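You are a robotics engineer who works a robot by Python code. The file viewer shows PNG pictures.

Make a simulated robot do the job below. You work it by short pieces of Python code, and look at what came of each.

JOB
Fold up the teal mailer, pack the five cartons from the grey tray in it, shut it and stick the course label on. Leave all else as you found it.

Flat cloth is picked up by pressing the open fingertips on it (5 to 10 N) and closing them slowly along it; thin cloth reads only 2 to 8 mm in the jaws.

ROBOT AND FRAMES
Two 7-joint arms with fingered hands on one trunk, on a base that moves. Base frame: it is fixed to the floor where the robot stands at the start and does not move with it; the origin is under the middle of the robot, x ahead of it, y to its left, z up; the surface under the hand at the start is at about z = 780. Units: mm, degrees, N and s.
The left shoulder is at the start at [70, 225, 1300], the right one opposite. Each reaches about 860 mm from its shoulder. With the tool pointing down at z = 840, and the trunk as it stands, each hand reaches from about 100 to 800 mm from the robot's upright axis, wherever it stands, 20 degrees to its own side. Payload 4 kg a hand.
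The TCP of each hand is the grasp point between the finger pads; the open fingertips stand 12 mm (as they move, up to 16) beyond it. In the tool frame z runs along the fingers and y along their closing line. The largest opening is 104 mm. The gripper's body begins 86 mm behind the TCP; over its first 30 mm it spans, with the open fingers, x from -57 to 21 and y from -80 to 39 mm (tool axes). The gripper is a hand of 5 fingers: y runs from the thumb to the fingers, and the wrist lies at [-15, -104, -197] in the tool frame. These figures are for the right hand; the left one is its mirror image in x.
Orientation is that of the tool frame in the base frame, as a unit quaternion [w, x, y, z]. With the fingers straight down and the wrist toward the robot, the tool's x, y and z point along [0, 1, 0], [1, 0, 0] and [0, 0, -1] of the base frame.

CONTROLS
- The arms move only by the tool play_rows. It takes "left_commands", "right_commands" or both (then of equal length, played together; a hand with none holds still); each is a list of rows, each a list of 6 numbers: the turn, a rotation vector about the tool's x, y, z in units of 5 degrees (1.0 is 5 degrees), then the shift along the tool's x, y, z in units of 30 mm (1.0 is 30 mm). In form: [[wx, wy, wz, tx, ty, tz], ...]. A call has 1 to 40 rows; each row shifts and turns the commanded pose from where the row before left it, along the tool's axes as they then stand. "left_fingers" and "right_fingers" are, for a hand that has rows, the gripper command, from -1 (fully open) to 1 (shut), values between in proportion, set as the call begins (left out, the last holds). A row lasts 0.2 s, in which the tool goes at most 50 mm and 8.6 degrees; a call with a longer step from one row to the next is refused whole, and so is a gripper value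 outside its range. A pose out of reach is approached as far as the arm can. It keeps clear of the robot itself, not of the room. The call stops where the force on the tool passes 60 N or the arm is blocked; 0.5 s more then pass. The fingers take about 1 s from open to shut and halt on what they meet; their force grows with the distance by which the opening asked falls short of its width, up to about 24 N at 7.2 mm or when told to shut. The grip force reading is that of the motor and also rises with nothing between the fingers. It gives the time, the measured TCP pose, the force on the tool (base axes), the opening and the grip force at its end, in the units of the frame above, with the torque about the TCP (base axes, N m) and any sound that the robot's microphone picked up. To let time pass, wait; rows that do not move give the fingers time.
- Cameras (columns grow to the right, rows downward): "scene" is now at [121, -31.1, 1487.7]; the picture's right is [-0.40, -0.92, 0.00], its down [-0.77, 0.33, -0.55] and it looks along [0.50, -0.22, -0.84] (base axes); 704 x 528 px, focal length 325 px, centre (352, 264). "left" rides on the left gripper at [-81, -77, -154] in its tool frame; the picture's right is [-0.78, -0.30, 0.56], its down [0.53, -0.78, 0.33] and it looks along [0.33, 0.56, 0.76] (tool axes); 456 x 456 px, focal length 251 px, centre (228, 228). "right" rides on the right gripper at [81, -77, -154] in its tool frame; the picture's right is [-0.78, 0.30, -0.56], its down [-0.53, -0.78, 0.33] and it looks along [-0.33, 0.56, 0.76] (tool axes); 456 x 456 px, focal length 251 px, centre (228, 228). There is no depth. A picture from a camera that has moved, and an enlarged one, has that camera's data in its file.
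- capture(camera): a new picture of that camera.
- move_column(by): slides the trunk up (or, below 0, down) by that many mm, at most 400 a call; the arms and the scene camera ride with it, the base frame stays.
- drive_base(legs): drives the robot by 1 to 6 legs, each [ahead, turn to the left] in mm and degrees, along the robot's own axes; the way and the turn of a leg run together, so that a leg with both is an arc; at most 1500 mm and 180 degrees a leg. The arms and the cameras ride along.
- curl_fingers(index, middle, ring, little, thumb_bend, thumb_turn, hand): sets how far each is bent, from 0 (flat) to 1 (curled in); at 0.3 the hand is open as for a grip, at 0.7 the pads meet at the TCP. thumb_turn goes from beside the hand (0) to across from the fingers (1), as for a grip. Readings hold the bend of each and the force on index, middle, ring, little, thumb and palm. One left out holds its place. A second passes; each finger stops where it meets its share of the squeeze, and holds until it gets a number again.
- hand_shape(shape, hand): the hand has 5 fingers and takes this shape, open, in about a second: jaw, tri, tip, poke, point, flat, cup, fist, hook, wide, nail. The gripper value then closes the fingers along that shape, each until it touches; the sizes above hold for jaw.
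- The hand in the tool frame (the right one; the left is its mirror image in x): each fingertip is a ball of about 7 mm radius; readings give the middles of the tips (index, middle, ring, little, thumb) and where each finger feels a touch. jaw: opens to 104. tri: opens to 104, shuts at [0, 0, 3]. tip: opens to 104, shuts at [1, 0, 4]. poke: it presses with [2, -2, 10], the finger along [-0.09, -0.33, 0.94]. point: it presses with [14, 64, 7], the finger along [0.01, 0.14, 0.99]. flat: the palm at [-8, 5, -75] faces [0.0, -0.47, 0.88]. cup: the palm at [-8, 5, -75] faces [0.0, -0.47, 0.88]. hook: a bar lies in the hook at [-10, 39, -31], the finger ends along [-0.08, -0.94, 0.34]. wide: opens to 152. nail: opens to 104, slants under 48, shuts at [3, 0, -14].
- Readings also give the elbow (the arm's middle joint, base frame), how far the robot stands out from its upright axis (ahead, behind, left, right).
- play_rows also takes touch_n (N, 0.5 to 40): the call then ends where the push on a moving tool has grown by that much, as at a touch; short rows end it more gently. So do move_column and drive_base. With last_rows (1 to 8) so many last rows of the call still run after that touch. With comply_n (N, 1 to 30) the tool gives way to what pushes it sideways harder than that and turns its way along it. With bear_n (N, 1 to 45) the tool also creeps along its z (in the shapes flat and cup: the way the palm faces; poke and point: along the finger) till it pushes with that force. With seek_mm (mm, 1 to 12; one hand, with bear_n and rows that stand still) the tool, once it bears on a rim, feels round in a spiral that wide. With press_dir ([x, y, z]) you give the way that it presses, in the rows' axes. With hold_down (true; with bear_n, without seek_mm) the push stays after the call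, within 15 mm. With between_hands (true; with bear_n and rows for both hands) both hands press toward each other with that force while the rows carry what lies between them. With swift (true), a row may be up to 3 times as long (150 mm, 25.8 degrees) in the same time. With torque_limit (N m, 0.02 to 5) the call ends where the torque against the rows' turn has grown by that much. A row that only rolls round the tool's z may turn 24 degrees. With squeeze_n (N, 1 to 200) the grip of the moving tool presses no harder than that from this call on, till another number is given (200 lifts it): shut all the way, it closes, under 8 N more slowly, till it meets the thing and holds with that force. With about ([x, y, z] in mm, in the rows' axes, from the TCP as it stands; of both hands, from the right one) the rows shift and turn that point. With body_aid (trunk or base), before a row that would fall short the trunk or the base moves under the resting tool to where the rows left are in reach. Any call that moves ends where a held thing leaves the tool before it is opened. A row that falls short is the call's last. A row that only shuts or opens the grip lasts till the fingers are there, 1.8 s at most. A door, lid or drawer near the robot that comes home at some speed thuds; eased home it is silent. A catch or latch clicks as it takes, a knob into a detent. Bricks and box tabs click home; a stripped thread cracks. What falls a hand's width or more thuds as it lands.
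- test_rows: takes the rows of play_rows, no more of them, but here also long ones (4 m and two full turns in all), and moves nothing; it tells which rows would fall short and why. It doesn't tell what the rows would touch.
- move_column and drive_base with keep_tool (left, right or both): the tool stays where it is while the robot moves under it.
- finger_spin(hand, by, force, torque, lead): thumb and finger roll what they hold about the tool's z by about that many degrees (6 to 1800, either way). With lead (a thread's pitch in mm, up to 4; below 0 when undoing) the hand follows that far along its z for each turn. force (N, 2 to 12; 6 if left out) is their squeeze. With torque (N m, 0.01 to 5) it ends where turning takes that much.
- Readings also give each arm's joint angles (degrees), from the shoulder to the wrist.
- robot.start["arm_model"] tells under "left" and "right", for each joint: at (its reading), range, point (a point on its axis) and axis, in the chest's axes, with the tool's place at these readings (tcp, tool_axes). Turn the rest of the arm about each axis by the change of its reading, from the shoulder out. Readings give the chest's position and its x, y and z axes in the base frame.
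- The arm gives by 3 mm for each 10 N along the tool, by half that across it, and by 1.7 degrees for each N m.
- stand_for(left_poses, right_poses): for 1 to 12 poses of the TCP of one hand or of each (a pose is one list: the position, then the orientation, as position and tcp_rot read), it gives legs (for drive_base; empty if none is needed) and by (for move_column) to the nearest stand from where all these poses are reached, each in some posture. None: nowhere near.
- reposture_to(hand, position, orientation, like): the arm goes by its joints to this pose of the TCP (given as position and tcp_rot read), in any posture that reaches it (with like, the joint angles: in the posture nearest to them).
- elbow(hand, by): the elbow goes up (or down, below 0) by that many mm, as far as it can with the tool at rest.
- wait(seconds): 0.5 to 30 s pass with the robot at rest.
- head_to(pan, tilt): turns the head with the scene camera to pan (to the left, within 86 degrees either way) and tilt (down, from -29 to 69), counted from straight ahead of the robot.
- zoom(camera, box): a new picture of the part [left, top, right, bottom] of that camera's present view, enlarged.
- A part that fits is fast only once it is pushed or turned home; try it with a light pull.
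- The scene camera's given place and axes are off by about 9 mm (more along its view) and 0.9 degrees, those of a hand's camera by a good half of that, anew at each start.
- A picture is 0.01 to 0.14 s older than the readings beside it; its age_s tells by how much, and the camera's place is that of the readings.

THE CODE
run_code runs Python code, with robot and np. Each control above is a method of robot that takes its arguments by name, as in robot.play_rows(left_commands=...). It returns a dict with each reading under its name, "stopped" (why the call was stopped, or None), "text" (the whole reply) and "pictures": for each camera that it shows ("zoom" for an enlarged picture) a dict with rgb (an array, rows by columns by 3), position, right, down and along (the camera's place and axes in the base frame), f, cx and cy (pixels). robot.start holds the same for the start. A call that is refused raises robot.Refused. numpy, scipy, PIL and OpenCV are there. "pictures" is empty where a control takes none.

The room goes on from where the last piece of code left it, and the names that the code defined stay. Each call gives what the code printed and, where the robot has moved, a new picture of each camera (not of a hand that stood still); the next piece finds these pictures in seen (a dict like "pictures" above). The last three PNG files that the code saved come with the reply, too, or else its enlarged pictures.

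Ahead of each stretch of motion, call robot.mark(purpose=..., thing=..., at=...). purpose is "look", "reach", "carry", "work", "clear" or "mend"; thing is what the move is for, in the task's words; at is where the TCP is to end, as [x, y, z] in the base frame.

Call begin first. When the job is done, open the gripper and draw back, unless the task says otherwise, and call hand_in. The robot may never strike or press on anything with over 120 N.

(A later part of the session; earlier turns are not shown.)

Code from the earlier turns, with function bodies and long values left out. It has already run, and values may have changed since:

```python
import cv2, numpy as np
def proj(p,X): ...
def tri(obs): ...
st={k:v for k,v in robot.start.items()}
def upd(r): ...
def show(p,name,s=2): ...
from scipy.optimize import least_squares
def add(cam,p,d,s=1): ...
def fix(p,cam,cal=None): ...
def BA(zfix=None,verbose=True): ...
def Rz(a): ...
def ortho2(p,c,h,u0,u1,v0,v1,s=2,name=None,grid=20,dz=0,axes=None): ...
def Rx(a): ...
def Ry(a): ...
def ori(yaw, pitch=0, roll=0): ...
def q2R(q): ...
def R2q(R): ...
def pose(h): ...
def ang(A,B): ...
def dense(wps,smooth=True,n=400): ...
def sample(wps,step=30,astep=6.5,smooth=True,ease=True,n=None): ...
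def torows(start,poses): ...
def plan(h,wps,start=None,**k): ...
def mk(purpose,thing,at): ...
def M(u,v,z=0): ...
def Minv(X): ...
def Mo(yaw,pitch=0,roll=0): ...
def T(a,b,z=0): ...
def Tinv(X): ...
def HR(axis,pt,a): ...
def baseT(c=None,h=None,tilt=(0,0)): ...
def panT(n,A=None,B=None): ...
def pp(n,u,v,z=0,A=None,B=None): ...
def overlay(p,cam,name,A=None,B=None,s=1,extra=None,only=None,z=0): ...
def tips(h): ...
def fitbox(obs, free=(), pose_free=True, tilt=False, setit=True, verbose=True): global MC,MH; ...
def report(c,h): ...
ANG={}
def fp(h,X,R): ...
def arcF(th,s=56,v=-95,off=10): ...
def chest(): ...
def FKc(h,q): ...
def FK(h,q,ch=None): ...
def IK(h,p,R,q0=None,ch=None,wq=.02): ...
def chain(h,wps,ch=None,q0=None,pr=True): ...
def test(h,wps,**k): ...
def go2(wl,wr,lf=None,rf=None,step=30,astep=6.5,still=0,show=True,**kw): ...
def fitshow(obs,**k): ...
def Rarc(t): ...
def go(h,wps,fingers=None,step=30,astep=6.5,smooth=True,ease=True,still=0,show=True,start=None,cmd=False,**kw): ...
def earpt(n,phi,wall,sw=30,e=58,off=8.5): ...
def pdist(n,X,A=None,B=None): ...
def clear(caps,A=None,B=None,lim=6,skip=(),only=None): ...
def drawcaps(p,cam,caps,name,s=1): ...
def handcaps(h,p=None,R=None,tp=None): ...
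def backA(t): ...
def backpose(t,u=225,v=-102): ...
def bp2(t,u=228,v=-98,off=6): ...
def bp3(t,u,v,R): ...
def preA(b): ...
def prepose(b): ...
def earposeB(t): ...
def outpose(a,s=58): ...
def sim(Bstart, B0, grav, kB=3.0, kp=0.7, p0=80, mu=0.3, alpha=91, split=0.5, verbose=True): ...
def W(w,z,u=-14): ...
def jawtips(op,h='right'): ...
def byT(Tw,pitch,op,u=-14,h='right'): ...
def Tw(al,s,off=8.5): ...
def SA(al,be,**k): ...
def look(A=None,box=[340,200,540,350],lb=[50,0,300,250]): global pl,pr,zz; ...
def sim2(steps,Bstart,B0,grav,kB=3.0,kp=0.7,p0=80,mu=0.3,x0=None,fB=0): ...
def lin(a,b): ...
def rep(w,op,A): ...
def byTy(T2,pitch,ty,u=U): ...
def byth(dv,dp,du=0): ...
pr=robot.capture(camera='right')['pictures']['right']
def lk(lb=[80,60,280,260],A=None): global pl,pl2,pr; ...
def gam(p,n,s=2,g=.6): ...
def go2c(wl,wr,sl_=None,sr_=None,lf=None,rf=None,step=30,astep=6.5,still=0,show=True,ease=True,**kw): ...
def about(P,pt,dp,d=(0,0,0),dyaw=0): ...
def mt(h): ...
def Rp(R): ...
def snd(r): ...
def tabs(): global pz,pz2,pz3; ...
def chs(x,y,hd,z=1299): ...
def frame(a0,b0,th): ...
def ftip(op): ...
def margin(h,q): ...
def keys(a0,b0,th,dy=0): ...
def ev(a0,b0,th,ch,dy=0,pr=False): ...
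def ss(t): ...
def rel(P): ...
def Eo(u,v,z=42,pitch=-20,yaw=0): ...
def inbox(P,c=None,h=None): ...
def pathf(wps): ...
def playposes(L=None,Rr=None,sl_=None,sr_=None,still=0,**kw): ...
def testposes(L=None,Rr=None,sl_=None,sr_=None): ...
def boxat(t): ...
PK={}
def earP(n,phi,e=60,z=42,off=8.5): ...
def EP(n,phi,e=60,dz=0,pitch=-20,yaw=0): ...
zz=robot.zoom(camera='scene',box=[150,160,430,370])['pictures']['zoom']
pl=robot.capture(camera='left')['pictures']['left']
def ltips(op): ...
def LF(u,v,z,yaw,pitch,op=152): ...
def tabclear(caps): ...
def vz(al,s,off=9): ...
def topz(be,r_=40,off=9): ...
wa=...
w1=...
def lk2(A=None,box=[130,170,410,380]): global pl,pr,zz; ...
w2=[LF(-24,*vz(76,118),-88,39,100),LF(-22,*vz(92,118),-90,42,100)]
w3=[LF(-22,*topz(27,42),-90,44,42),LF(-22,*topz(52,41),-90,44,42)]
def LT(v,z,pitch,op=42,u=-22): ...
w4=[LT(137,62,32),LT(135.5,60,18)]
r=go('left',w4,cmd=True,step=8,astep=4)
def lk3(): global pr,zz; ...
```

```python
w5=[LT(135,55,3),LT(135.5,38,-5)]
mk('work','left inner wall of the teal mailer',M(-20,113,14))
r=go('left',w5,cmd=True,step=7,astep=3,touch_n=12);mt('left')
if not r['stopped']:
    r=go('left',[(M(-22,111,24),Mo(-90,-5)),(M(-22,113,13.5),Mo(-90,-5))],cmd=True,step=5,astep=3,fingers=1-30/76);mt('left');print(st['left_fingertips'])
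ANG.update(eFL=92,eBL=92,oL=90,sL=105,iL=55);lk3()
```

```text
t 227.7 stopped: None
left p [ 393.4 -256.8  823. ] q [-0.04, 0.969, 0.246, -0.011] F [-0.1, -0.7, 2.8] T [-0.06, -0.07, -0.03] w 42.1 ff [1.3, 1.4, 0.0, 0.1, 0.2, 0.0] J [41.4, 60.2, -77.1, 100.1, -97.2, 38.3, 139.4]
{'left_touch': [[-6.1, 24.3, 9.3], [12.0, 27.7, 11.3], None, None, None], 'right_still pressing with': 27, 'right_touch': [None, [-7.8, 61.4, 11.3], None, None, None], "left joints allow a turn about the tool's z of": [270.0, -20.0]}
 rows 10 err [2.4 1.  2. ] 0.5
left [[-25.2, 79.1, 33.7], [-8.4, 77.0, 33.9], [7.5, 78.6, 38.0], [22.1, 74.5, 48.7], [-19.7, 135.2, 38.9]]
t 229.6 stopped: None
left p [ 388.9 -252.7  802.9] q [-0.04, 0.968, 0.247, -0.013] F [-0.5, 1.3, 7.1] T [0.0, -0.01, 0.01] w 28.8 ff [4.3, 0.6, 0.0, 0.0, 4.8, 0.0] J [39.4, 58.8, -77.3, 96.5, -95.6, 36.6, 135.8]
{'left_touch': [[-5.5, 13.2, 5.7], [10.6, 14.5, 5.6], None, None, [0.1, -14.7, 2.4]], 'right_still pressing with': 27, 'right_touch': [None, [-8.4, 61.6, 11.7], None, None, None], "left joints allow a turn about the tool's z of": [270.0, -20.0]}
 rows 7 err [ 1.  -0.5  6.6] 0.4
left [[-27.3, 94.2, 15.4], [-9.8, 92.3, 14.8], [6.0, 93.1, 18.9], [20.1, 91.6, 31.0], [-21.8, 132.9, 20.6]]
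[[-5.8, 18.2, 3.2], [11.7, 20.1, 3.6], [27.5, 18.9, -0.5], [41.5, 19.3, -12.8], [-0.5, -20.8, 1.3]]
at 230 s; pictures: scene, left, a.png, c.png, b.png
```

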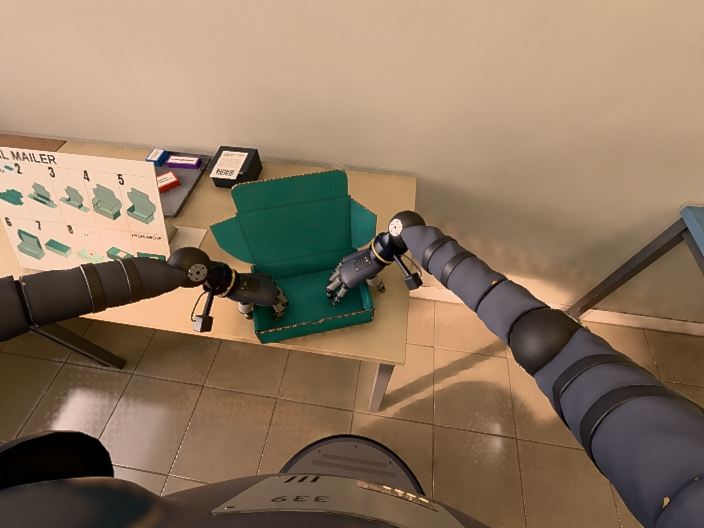

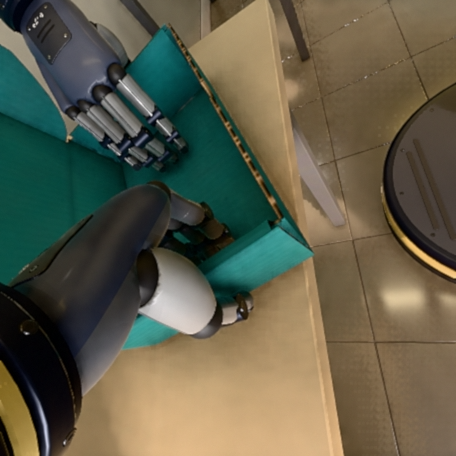

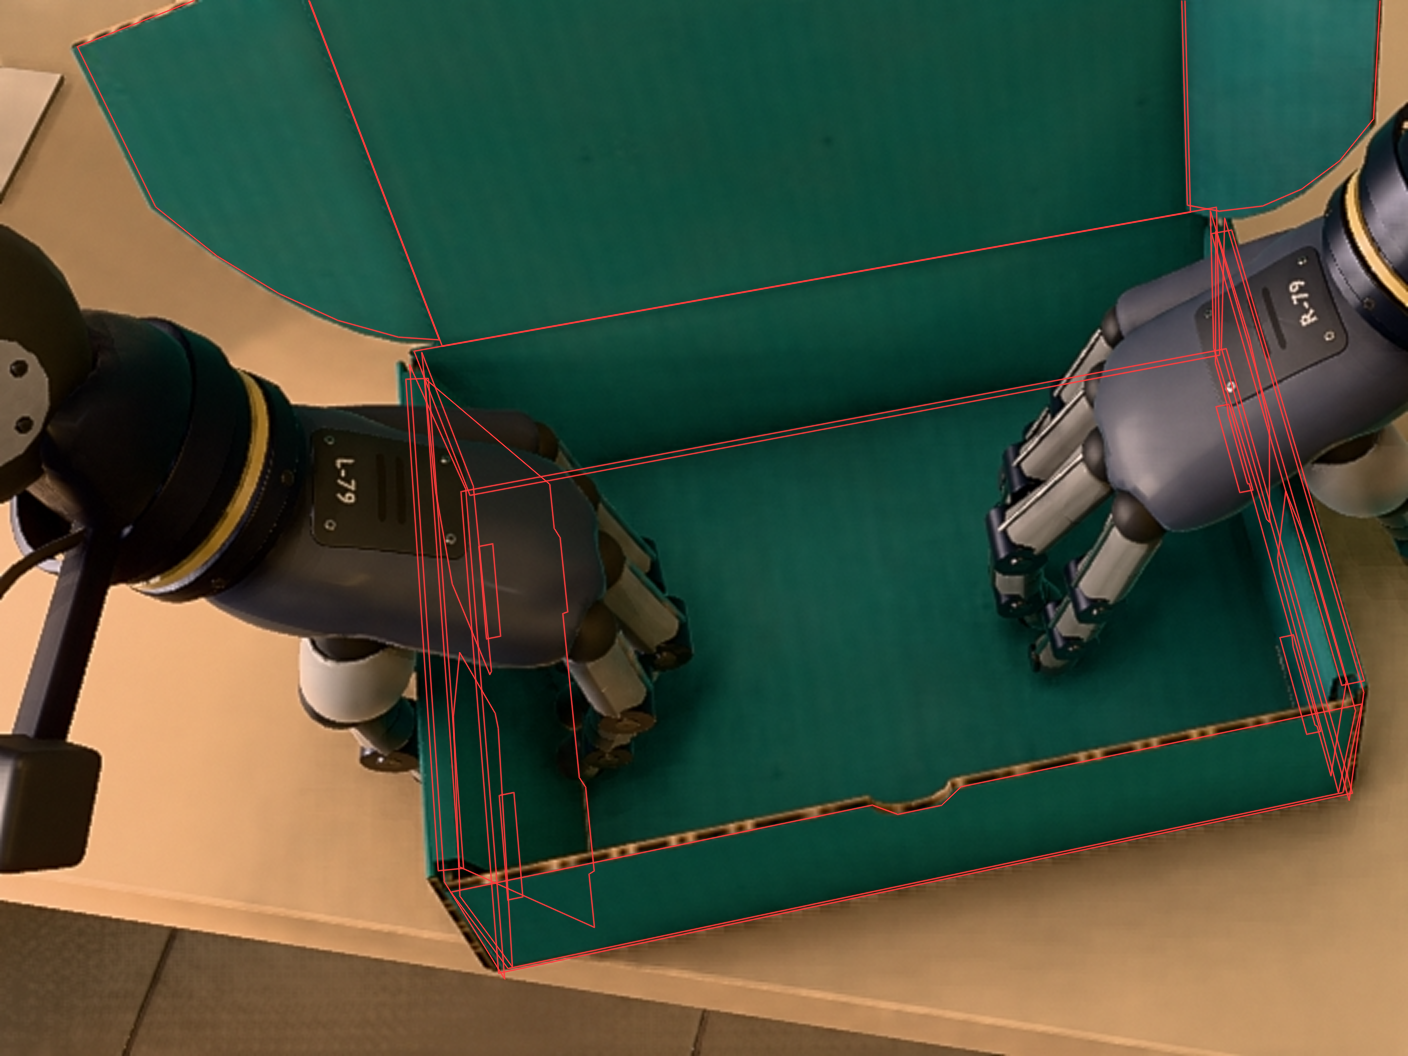

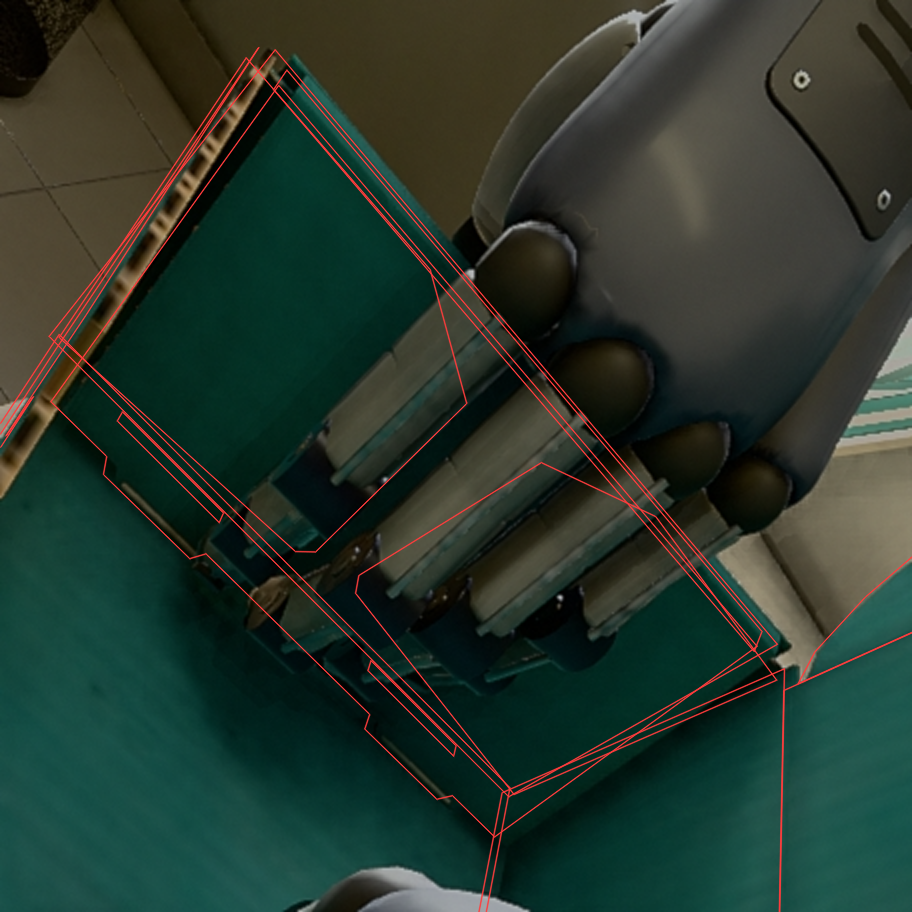

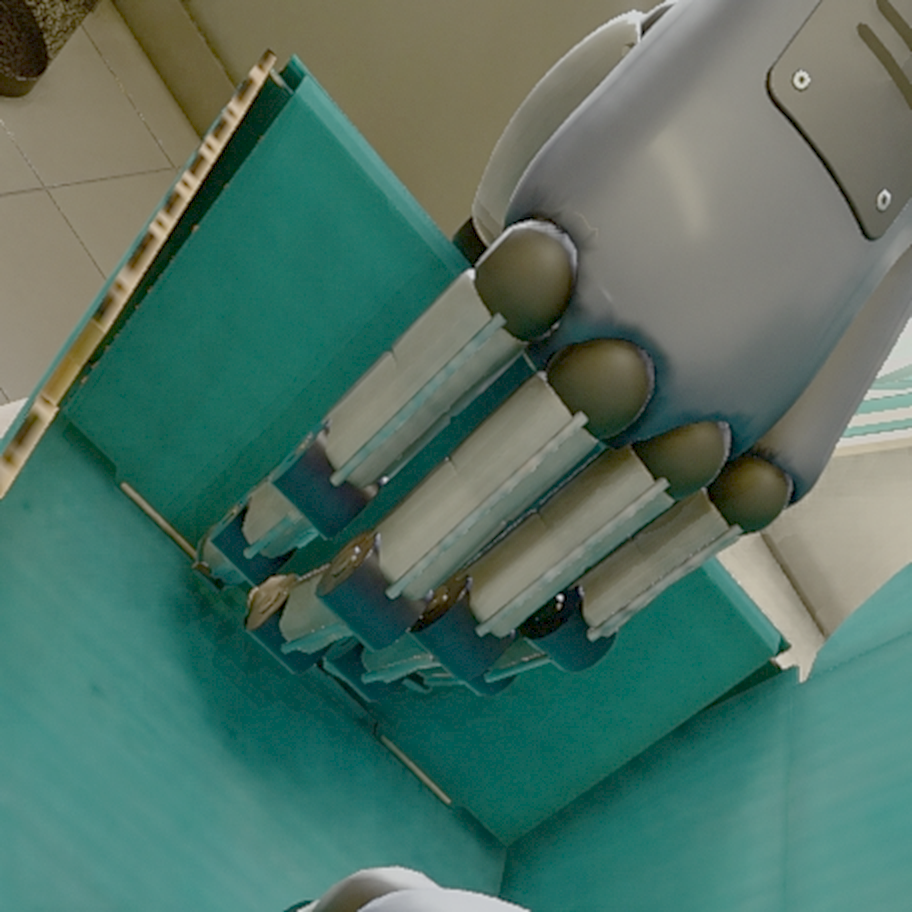

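```python
w=[(M(-22,114.5,18),Mo(-90,-2)),(M(-22,118,19.5),Mo(-90,4)),(M(-22,123,21),Mo(-90,11))]
mk('work','left inner wall of the teal mailer',w[-1][0])
r=go('left',w,cmd=True,step=3.5,astep=2.7,fingers=1,still=1);mt('left');print(st['left_fingertips']);snd(r)
ANG.update(eFL=90,eBL=90,oL=90,sL=90,iL=90);lk3()
```

```text
t 232.6 stopped: None
left p [ 385.9 -241.9  801.5] q [0.092, 0.965, 0.244, 0.019] F [0.2, 1.6, -2.4] T [0.1, 0.06, 0.01] w 6.3 ff [13.8, 4.0, 0.0, 2.9, 22.6, 0.0] J [25.8, 61.6, -64.6, 90.9, -61.3, 32.9, 97.1]
{'left_touch': [[-10.7, 4.4, 2.6], [10.1, 4.6, 2.4], None, [42.9, 5.8, -12.2], [-1.4, -5.9, 3.1]], 'right_still pressing with': 27, 'right_touch': [None, [-7.9, 62.5, 10.9], None, None, None], "left joints allow a turn about the tool's z of": [240.0, -20.0]}
 rows 9 err [ 2.8  1.6 -2.3] 0.8
left [[-30.2, 115.0, 16.9], [-8.2, 113.5, 17.2], [8.2, 112.2, 21.8], [23.5, 115.3, 32.1], [-20.9, 132.1, 15.0]]
[[-11.3, 7.6, 3.4], [10.7, 9.0, 3.1], [27.1, 11.0, -1.3], [42.2, 9.7, -12.1], [-2.2, -9.6, 2.0]]
SOUND {}
at 234 s; pictures: scene, left, a.png, c.png, b.png
```

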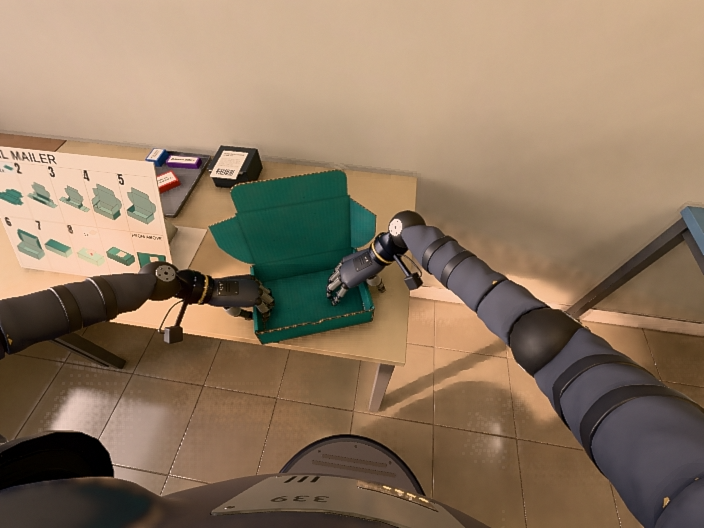

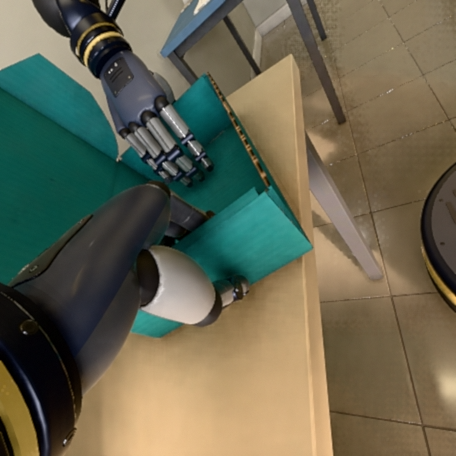

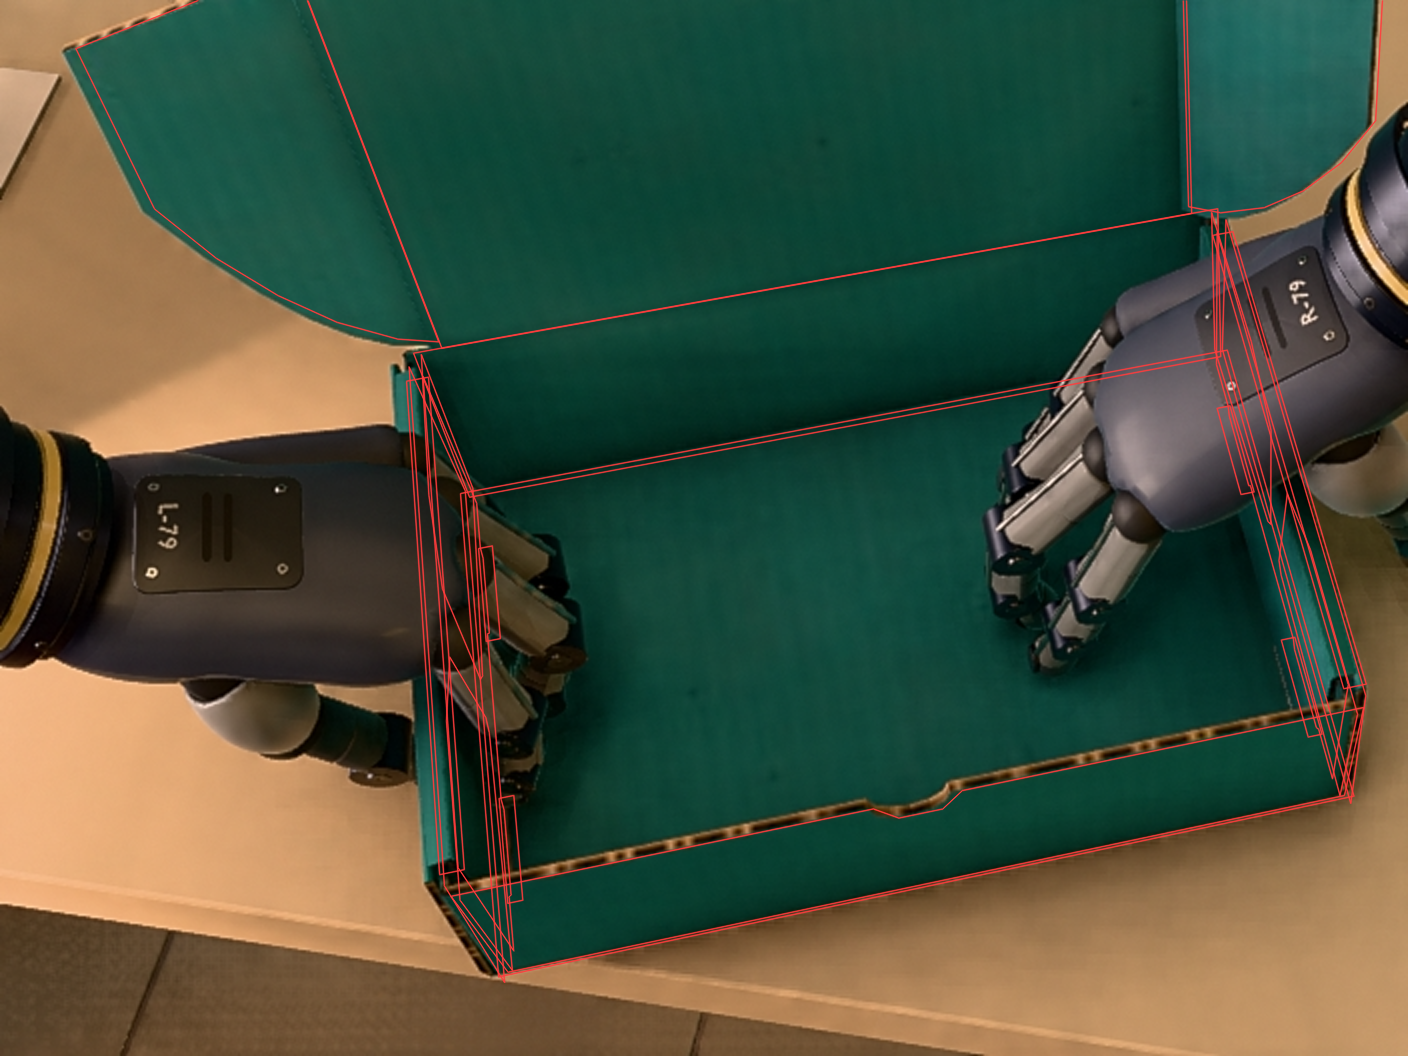

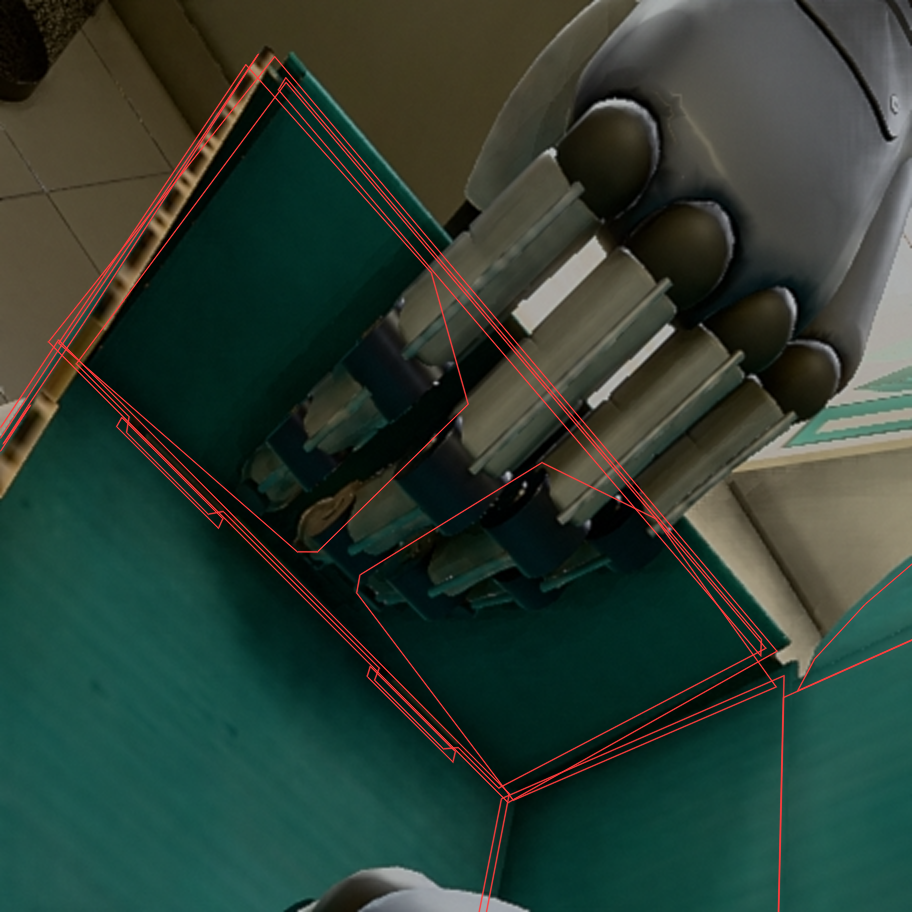

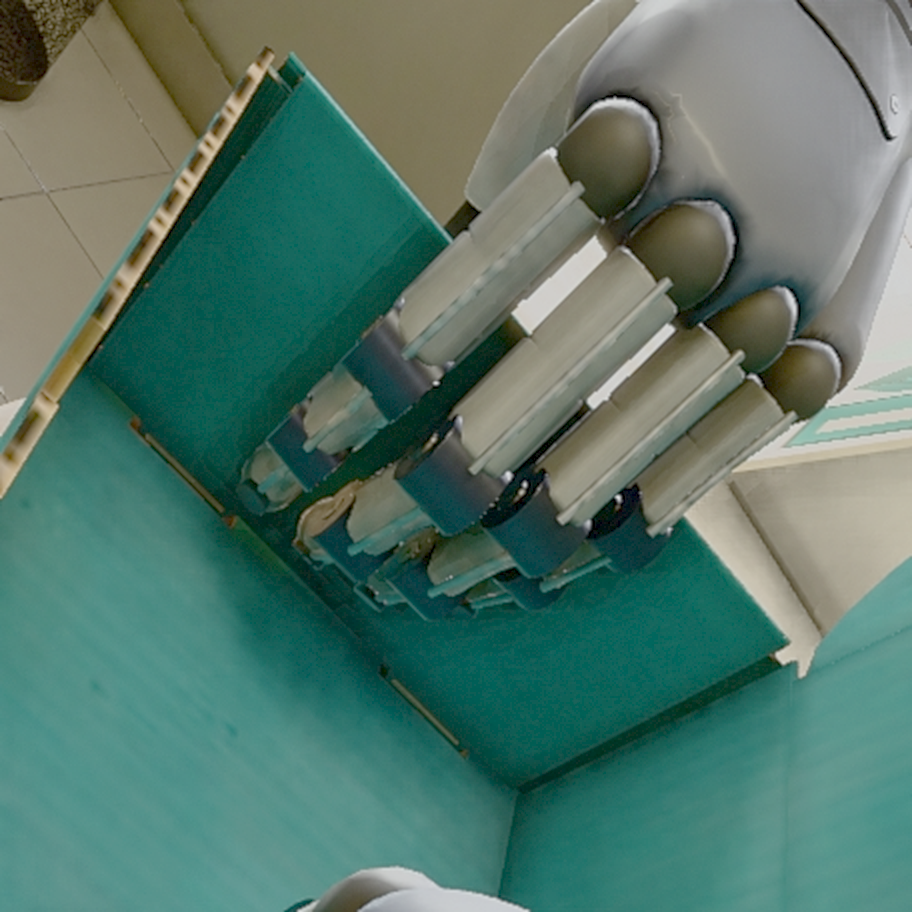

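```python
w=[(M(-22,123.5,9.5),Mo(-90,-1))]
mk('work','tabs of the left inner wall',w[-1][0])
r=go('left',w,cmd=True,step=2.2,astep=2.5,still=1);mt('left');snd(r)
lk3()
```

```text
t 235.6 stopped: None
left p [ 385.8 -241.7  800.9] q [-0.004, 0.968, 0.25, -0.002] F [-1.7, 4.0, 9.9] T [-0.02, -0.01, 0.0] w 6.4 ff [14.2, 4.2, 1.0, 0.0, 23.5, 0.1] J [36.6, 61.0, -75.6, 95.2, -85.6, 32.8, 124.7]
{'left_touch': [[-8.1, 3.0, 3.1], [9.9, 3.2, 2.8], [27.8, 2.9, -1.2], None, [-1.5, -5.7, 1.8]], 'right_still pressing with': 27, 'right_touch': [None, [-8.1, 62.1, 10.8], None, None, None], "left joints allow a turn about the tool's z of": [260.0, -10.0]}
 rows 8 err [3.  1.3 8.6] 0.5
left [[-25.9, 114.5, 14.7], [-8.3, 115.0, 15.9], [8.2, 113.5, 18.8], [23.1, 114.8, 30.3], [-21.4, 134.3, 15.6]]
SOUND {}
at 237 s; pictures: scene, left, a.png, c.png, b.png
```

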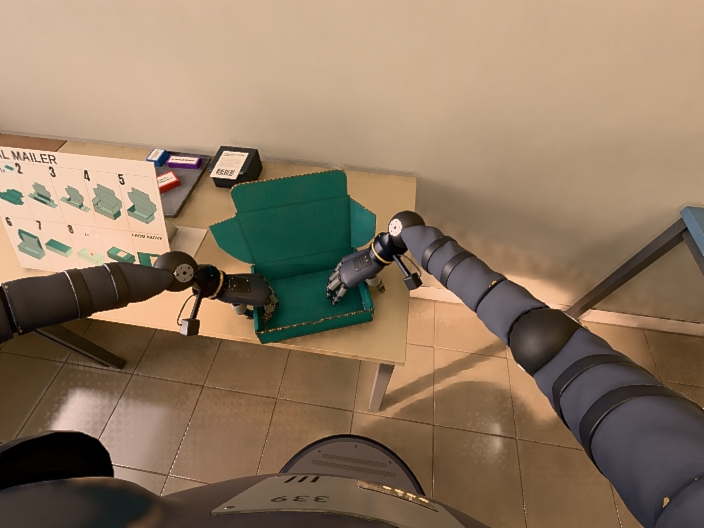

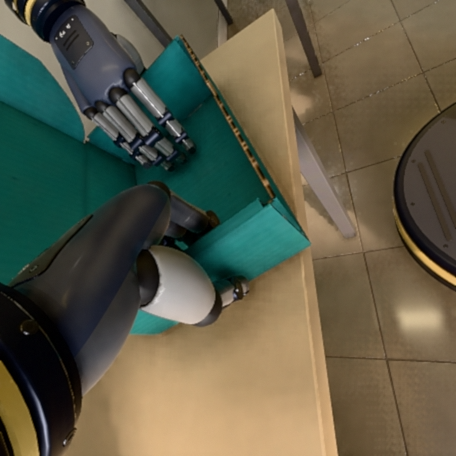

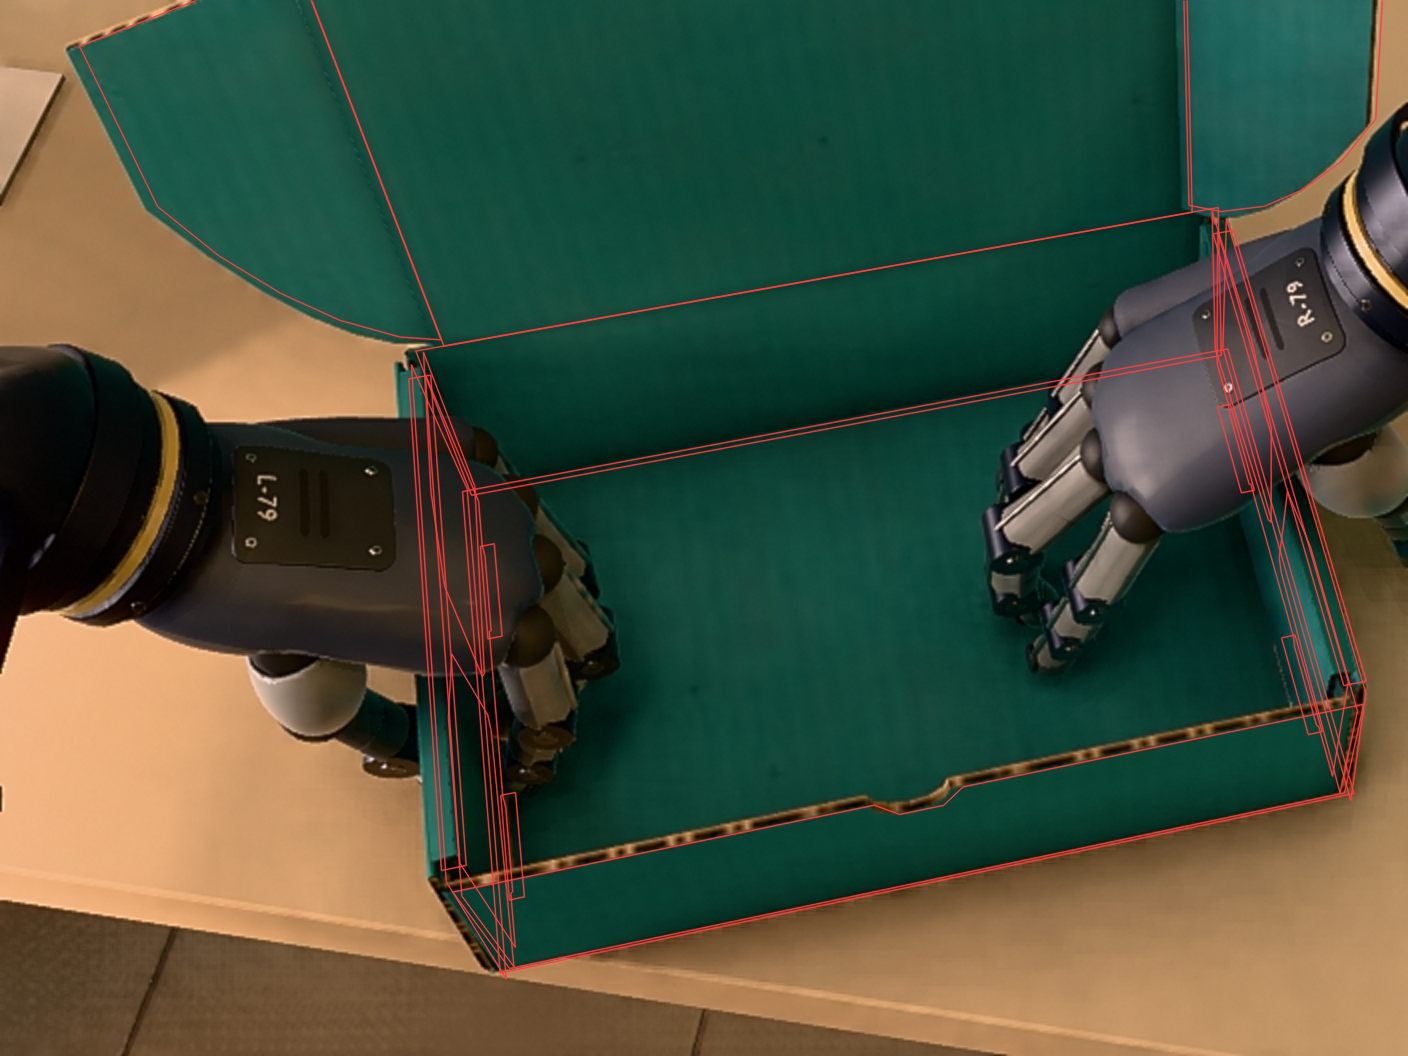

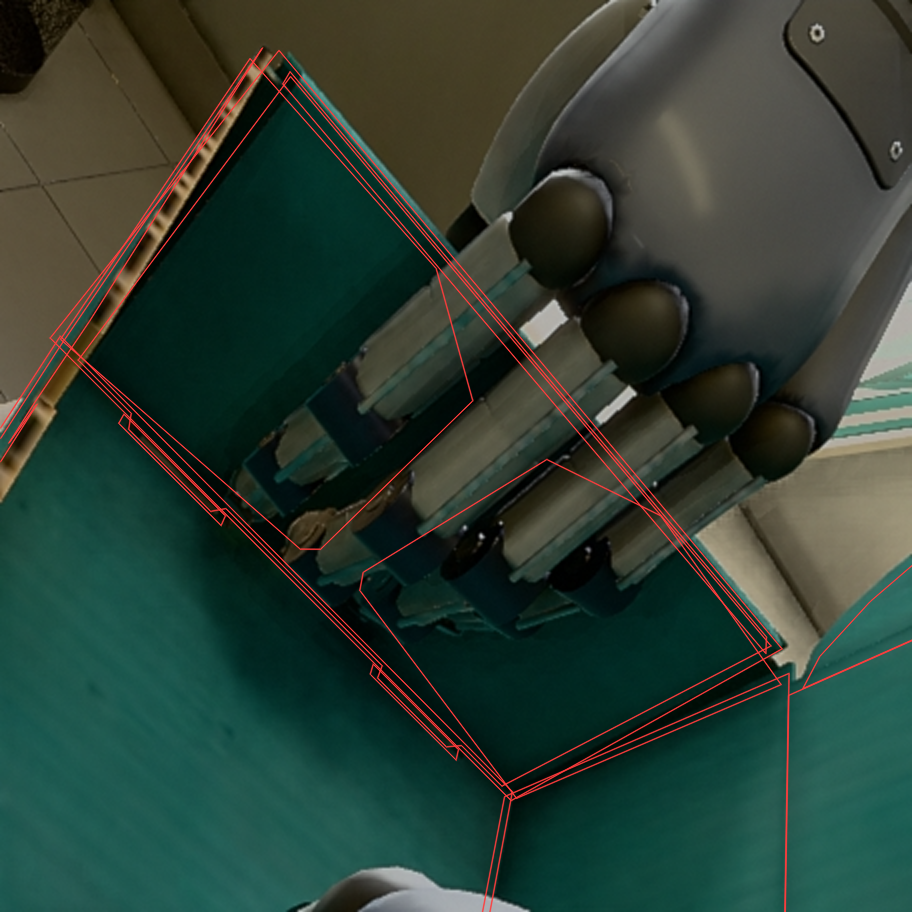

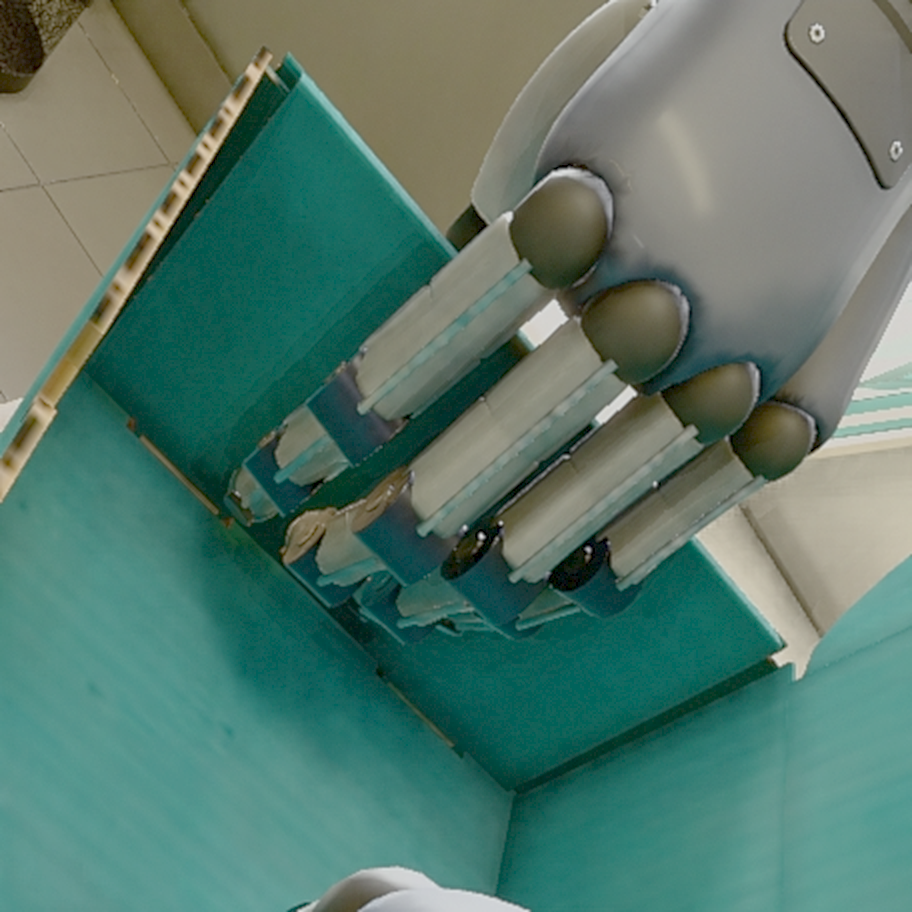

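```python
w=[(M(-21,124,-1),Mo(-90,-5))]
r=go('left',w,cmd=True,step=2.2,astep=2,still=1);mt('left');snd(r)
pz2=robot.zoom(camera='right',box=[240,85,285,130])['pictures']['zoom'];gam(pz2,'a.png',g=.45)
pz3=robot.zoom(camera='right',box=[290,130,335,175])['pictures']['zoom'];gam(pz3,'b.png',g=.45)
```

```text
t 240.5 stopped: None
left p [ 383.8 -243.1  796.9] q [-0.035, 0.968, 0.247, -0.007] F [-8.2, 2.7, 28.2] T [0.01, 0.09, -0.04] w 7.6 ff [14.9, 5.3, 1.5, 0.0, 28.7, 0.0] J [38.7, 59.6, -77.4, 95.2, -92.3, 34.9, 131.5]
{'left_touch': [[-5.2, 3.2, 3.1], [10.7, 2.9, 2.1], [27.5, 3.6, 1.0], None, [-0.6, -5.7, 1.5]], 'right_still pressing with': 27, 'right_touch': [None, [-7.2, 61.4, 11.4], None, None, None], "left joints allow a turn about the tool's z of": [270.0, -20.0], 'heard': 'click, click'}
 rows 8 err [ 0.3 -1.  15.1] 1.0
left [[-27.8, 116.1, 10.4], [-10.2, 115.1, 11.2], [5.6, 114.3, 14.3], [20.5, 113.5, 26.0], [-22.6, 134.3, 13.1]]
SOUND {'heard': 'click, click'}
at 241 s; pictures: scene, left, a.png, b.png
```

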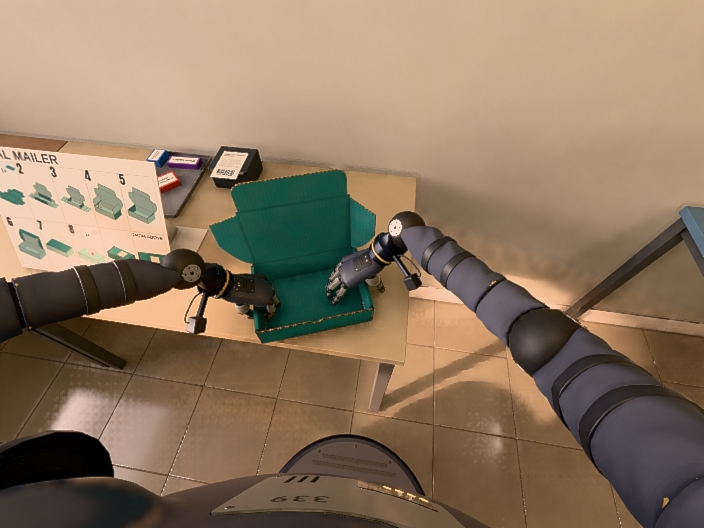

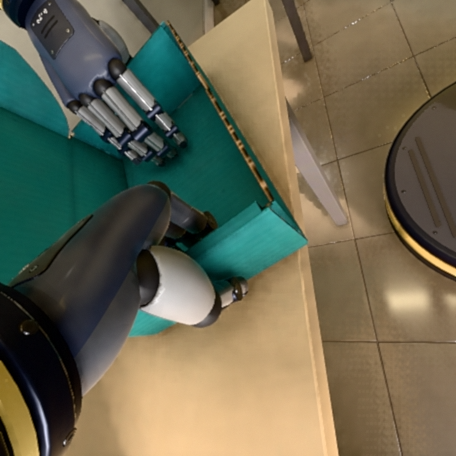

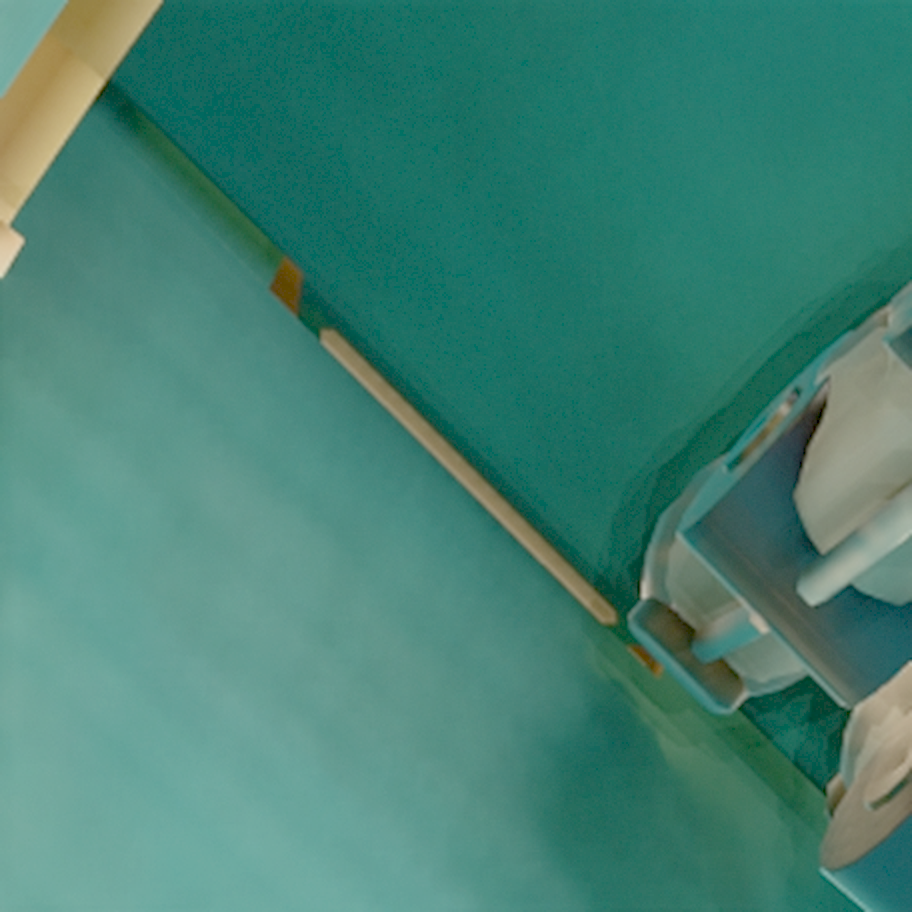

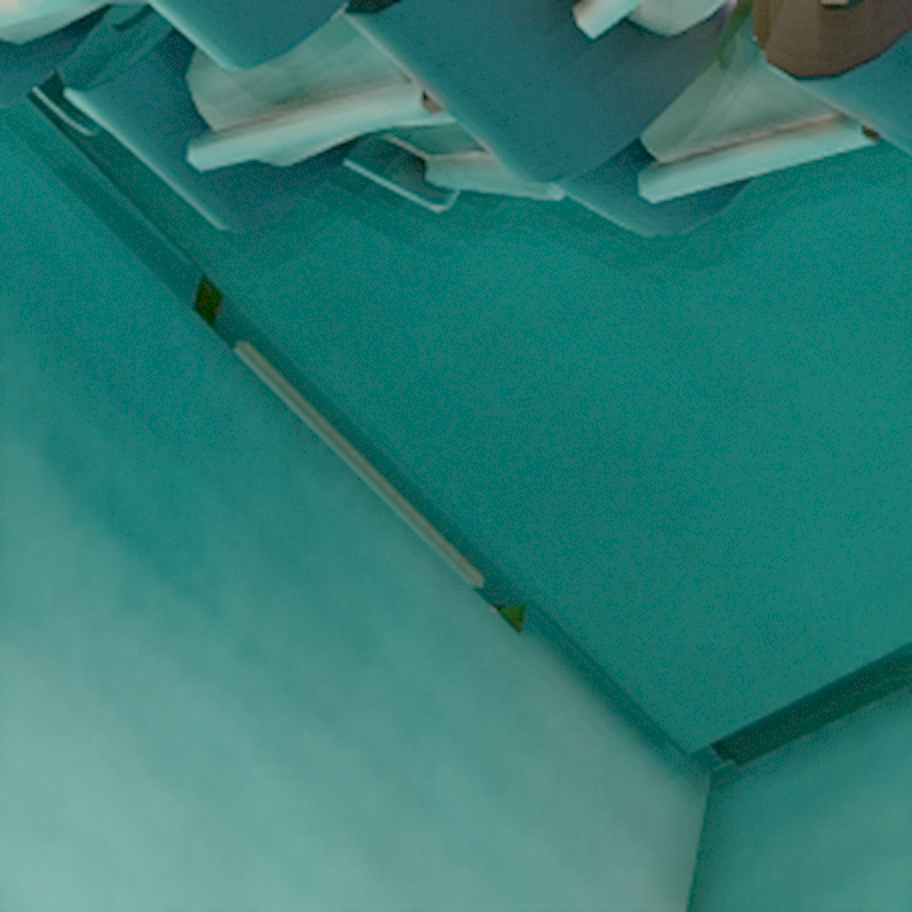

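```python
ANG.update(oL=90,sL=90,iL=90,eFL=90,eBL=90)
# corner key: (sx,sy,top) ; x along own length axis, y across
def cpt(c,k,z0): 
    return np.array([c[0],c[1],z0])+Rz(c[2])@np.array([k[0]*c[3]/2,k[1]*c[4]/2,k[2]*c[5]])
COBS={'purple':[('trayL1','left',{(-1,-1,1):(442,67),(-1,1,1):(452,168),(1,1,1):(264,318),(1,-1,1):(257,232),(-1,1,0):(510,202),(1,1,0):(326,354),(-1,-1,0):(500,117)}),
  ('trayS1','scene',{(1,-1,1):(403,309),(-1,-1,1):(706,328),(-1,1,1):(665,402),(1,1,1):(362,380),(-1,-1,0):(728,378),(-1,1,0):(686,448),(1,1,0):(386,430)})],
 'blue':[('trayL1','left',{(1,-1,1):(197,204),(-1,-1,1):(204,350),(-1,1,1):(140,399),(1,1,1):(133,257),(-1,-1,0):(283,393),(-1,1,0):(222,437)}),
  ('trayS1','scene',{(1,1,1):(240,238),(1,-1,1):(360,249),(-1,-1,1):(277,365),(-1,1,1):(154,352),(1,-1,0):(396,312),(-1,-1,0):(313,427)})],
 'yellow':[('trayL1','left',{(1,-1,1):(194,424),(-1,-1,1):(212,608),(-1,1,1):(172,641),(1,1,1):(152,462),(-1,-1,0):(284,636),(-1,1,0):(243,668),(1,-1,0):(266,460)})],
 'red':[('trayL1','left',{(1,1,1):(336,362),(1,-1,1):(420,412),(-1,-1,1):(328,648),(-1,1,1):(246,584),(1,-1,0):(480,451),(-1,-1,0):(386,672)}),
  ('trayS1','scene',{(1,1,1):(421,459),(1,-1,1):(486,556),(1,-1,0):(514,605)})],
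 'green':[('trayL1','left',{(1,-1,1):(280,700),(-1,-1,1):(312,834),(1,1,1):(198,784),(-1,-1,0):(380,842),(1,-1,0):(348,722)})]}
CT={'purple':[800,230,95,110,45,40],'blue':[810,330,8,80,50,45],'yellow':[720,330,8,80,35,40],'red':[690,240,-45,100,60,35],'green':[600,280,20,60,50,45]}
def fitcart(z0=None,verbose=True):
    ns=list(CT);x0=np.concatenate([CT[n] for n in ns]+[[784]])
    def f(x):
        res=[]
        for i,n in enumerate(ns):
            for pk,cam,d in COBS[n]:
                q=fix(PK[pk],cam)
                for k,uv in d.items(): res+=list((proj(q,cpt(x[6*i:6*i+6],k,x[-1]))-np.array(uv)/2))
        return np.array(res+[(x[-1]-(z0 or 784))*(10 if z0 else .01)])
    s=least_squares(f,x0,loss='soft_l1');
    for i,n in enumerate(ns): CT[n]=s.x[6*i:6*i+6];print(n,CT[n].round(1),'table',Tinv(np.array([*CT[n][:2],780])).round(0)[:2])
    print('z0',s.x[-1],'rms',np.sqrt(np.mean(s.fun**2)),np.abs(s.fun).max());return s.x[-1]
Z0=fitcart()
qs,ql=fix(PK['trayS1'],'scene'),fix(PK['trayL1'],'left')
for nm,a,b in [('label NL',(801,519),(562,149)),('disp bottom NL?',(862,624),(728,266))]:
    print(nm,tri([(qs,a[0]/2,a[1]/2),(ql,b[0]/2,b[1]/2)]))
```

```text
purple [811.1 226.8 100.3  98.9  34.3  19.1] table [537. 740.]
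blue [804.8 319.3   7.9  57.2  40.3  24.9] table [543. 833.]
yellow [719.9 311.5  12.1  70.5  25.6  22.5] table [458. 836.]
red [709.6 233.3 -36.3  78.4  54.8  19.3] table [437. 760.]
green [616.3 268.5  22.2  49.8  49.7  20.8] table [349. 808.]
z0 786.3803077345848 rms 1.0251493449135898 4.761950260477988
label NL (array([721.8,  61.1, 853.5]), [array([-0.7,  0.4]), array([ 0.3, -0.8])])
disp bottom NL? (array([752.9,  86.7, 780.2]), [array([0.4, 0.1]), array([-0.3,  0.3])])
at 241 s; pictures: none, as the robot has not moved
```

```python
zz=robot.zoom(camera='scene',box=[190,150,410,315])['pictures']['zoom'];overlay(zz,'scene','a.png',s=2)
def cardclear(caps):
    # card plane patch in table coords
    P0=np.array([402,-5,780.]);e1=np.array([344-402,404+5,0.]);e2=np.array([551-402,15+5,1043-780.])
    best=(999,'')
    for a,b,r_,n in caps:
        for x in np.linspace(a,b,8):
            s=np.clip((x-P0)@e1/(e1@e1),0,1);t=np.clip((x-P0)@e2/(e2@e2),0,1)
            d=np.linalg.norm(x-P0-s*e1-t*e2)-r_
            if d<best[0]:best=(round(d),n)
    return best
def armcaps(pts): return [(pts[1],pts[3],55,'upper'),(pts[3],pts[5],48,'fore')]
def LI(X,yaw,pitch,op):
    R=Mo(yaw,pitch);return (np.array(X)-R@ltips(op)[0],R)
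def flapP(phi,dl=0,l=65,d=48,n='dL'):
    g=1 if n=='dL' else -1
    return pp(n,152+l,g*(114.7+d),-2.7-8,dict(ANG,lid=ANG['lid']+dl,**{n:phi}))
print(Minv(flapP(-6)).round(),Minv(flapP(108)).round())
```

```text
[111. 161. 132.] [ 48. 109. 138.]
at 243 s; pictures: a.png
```

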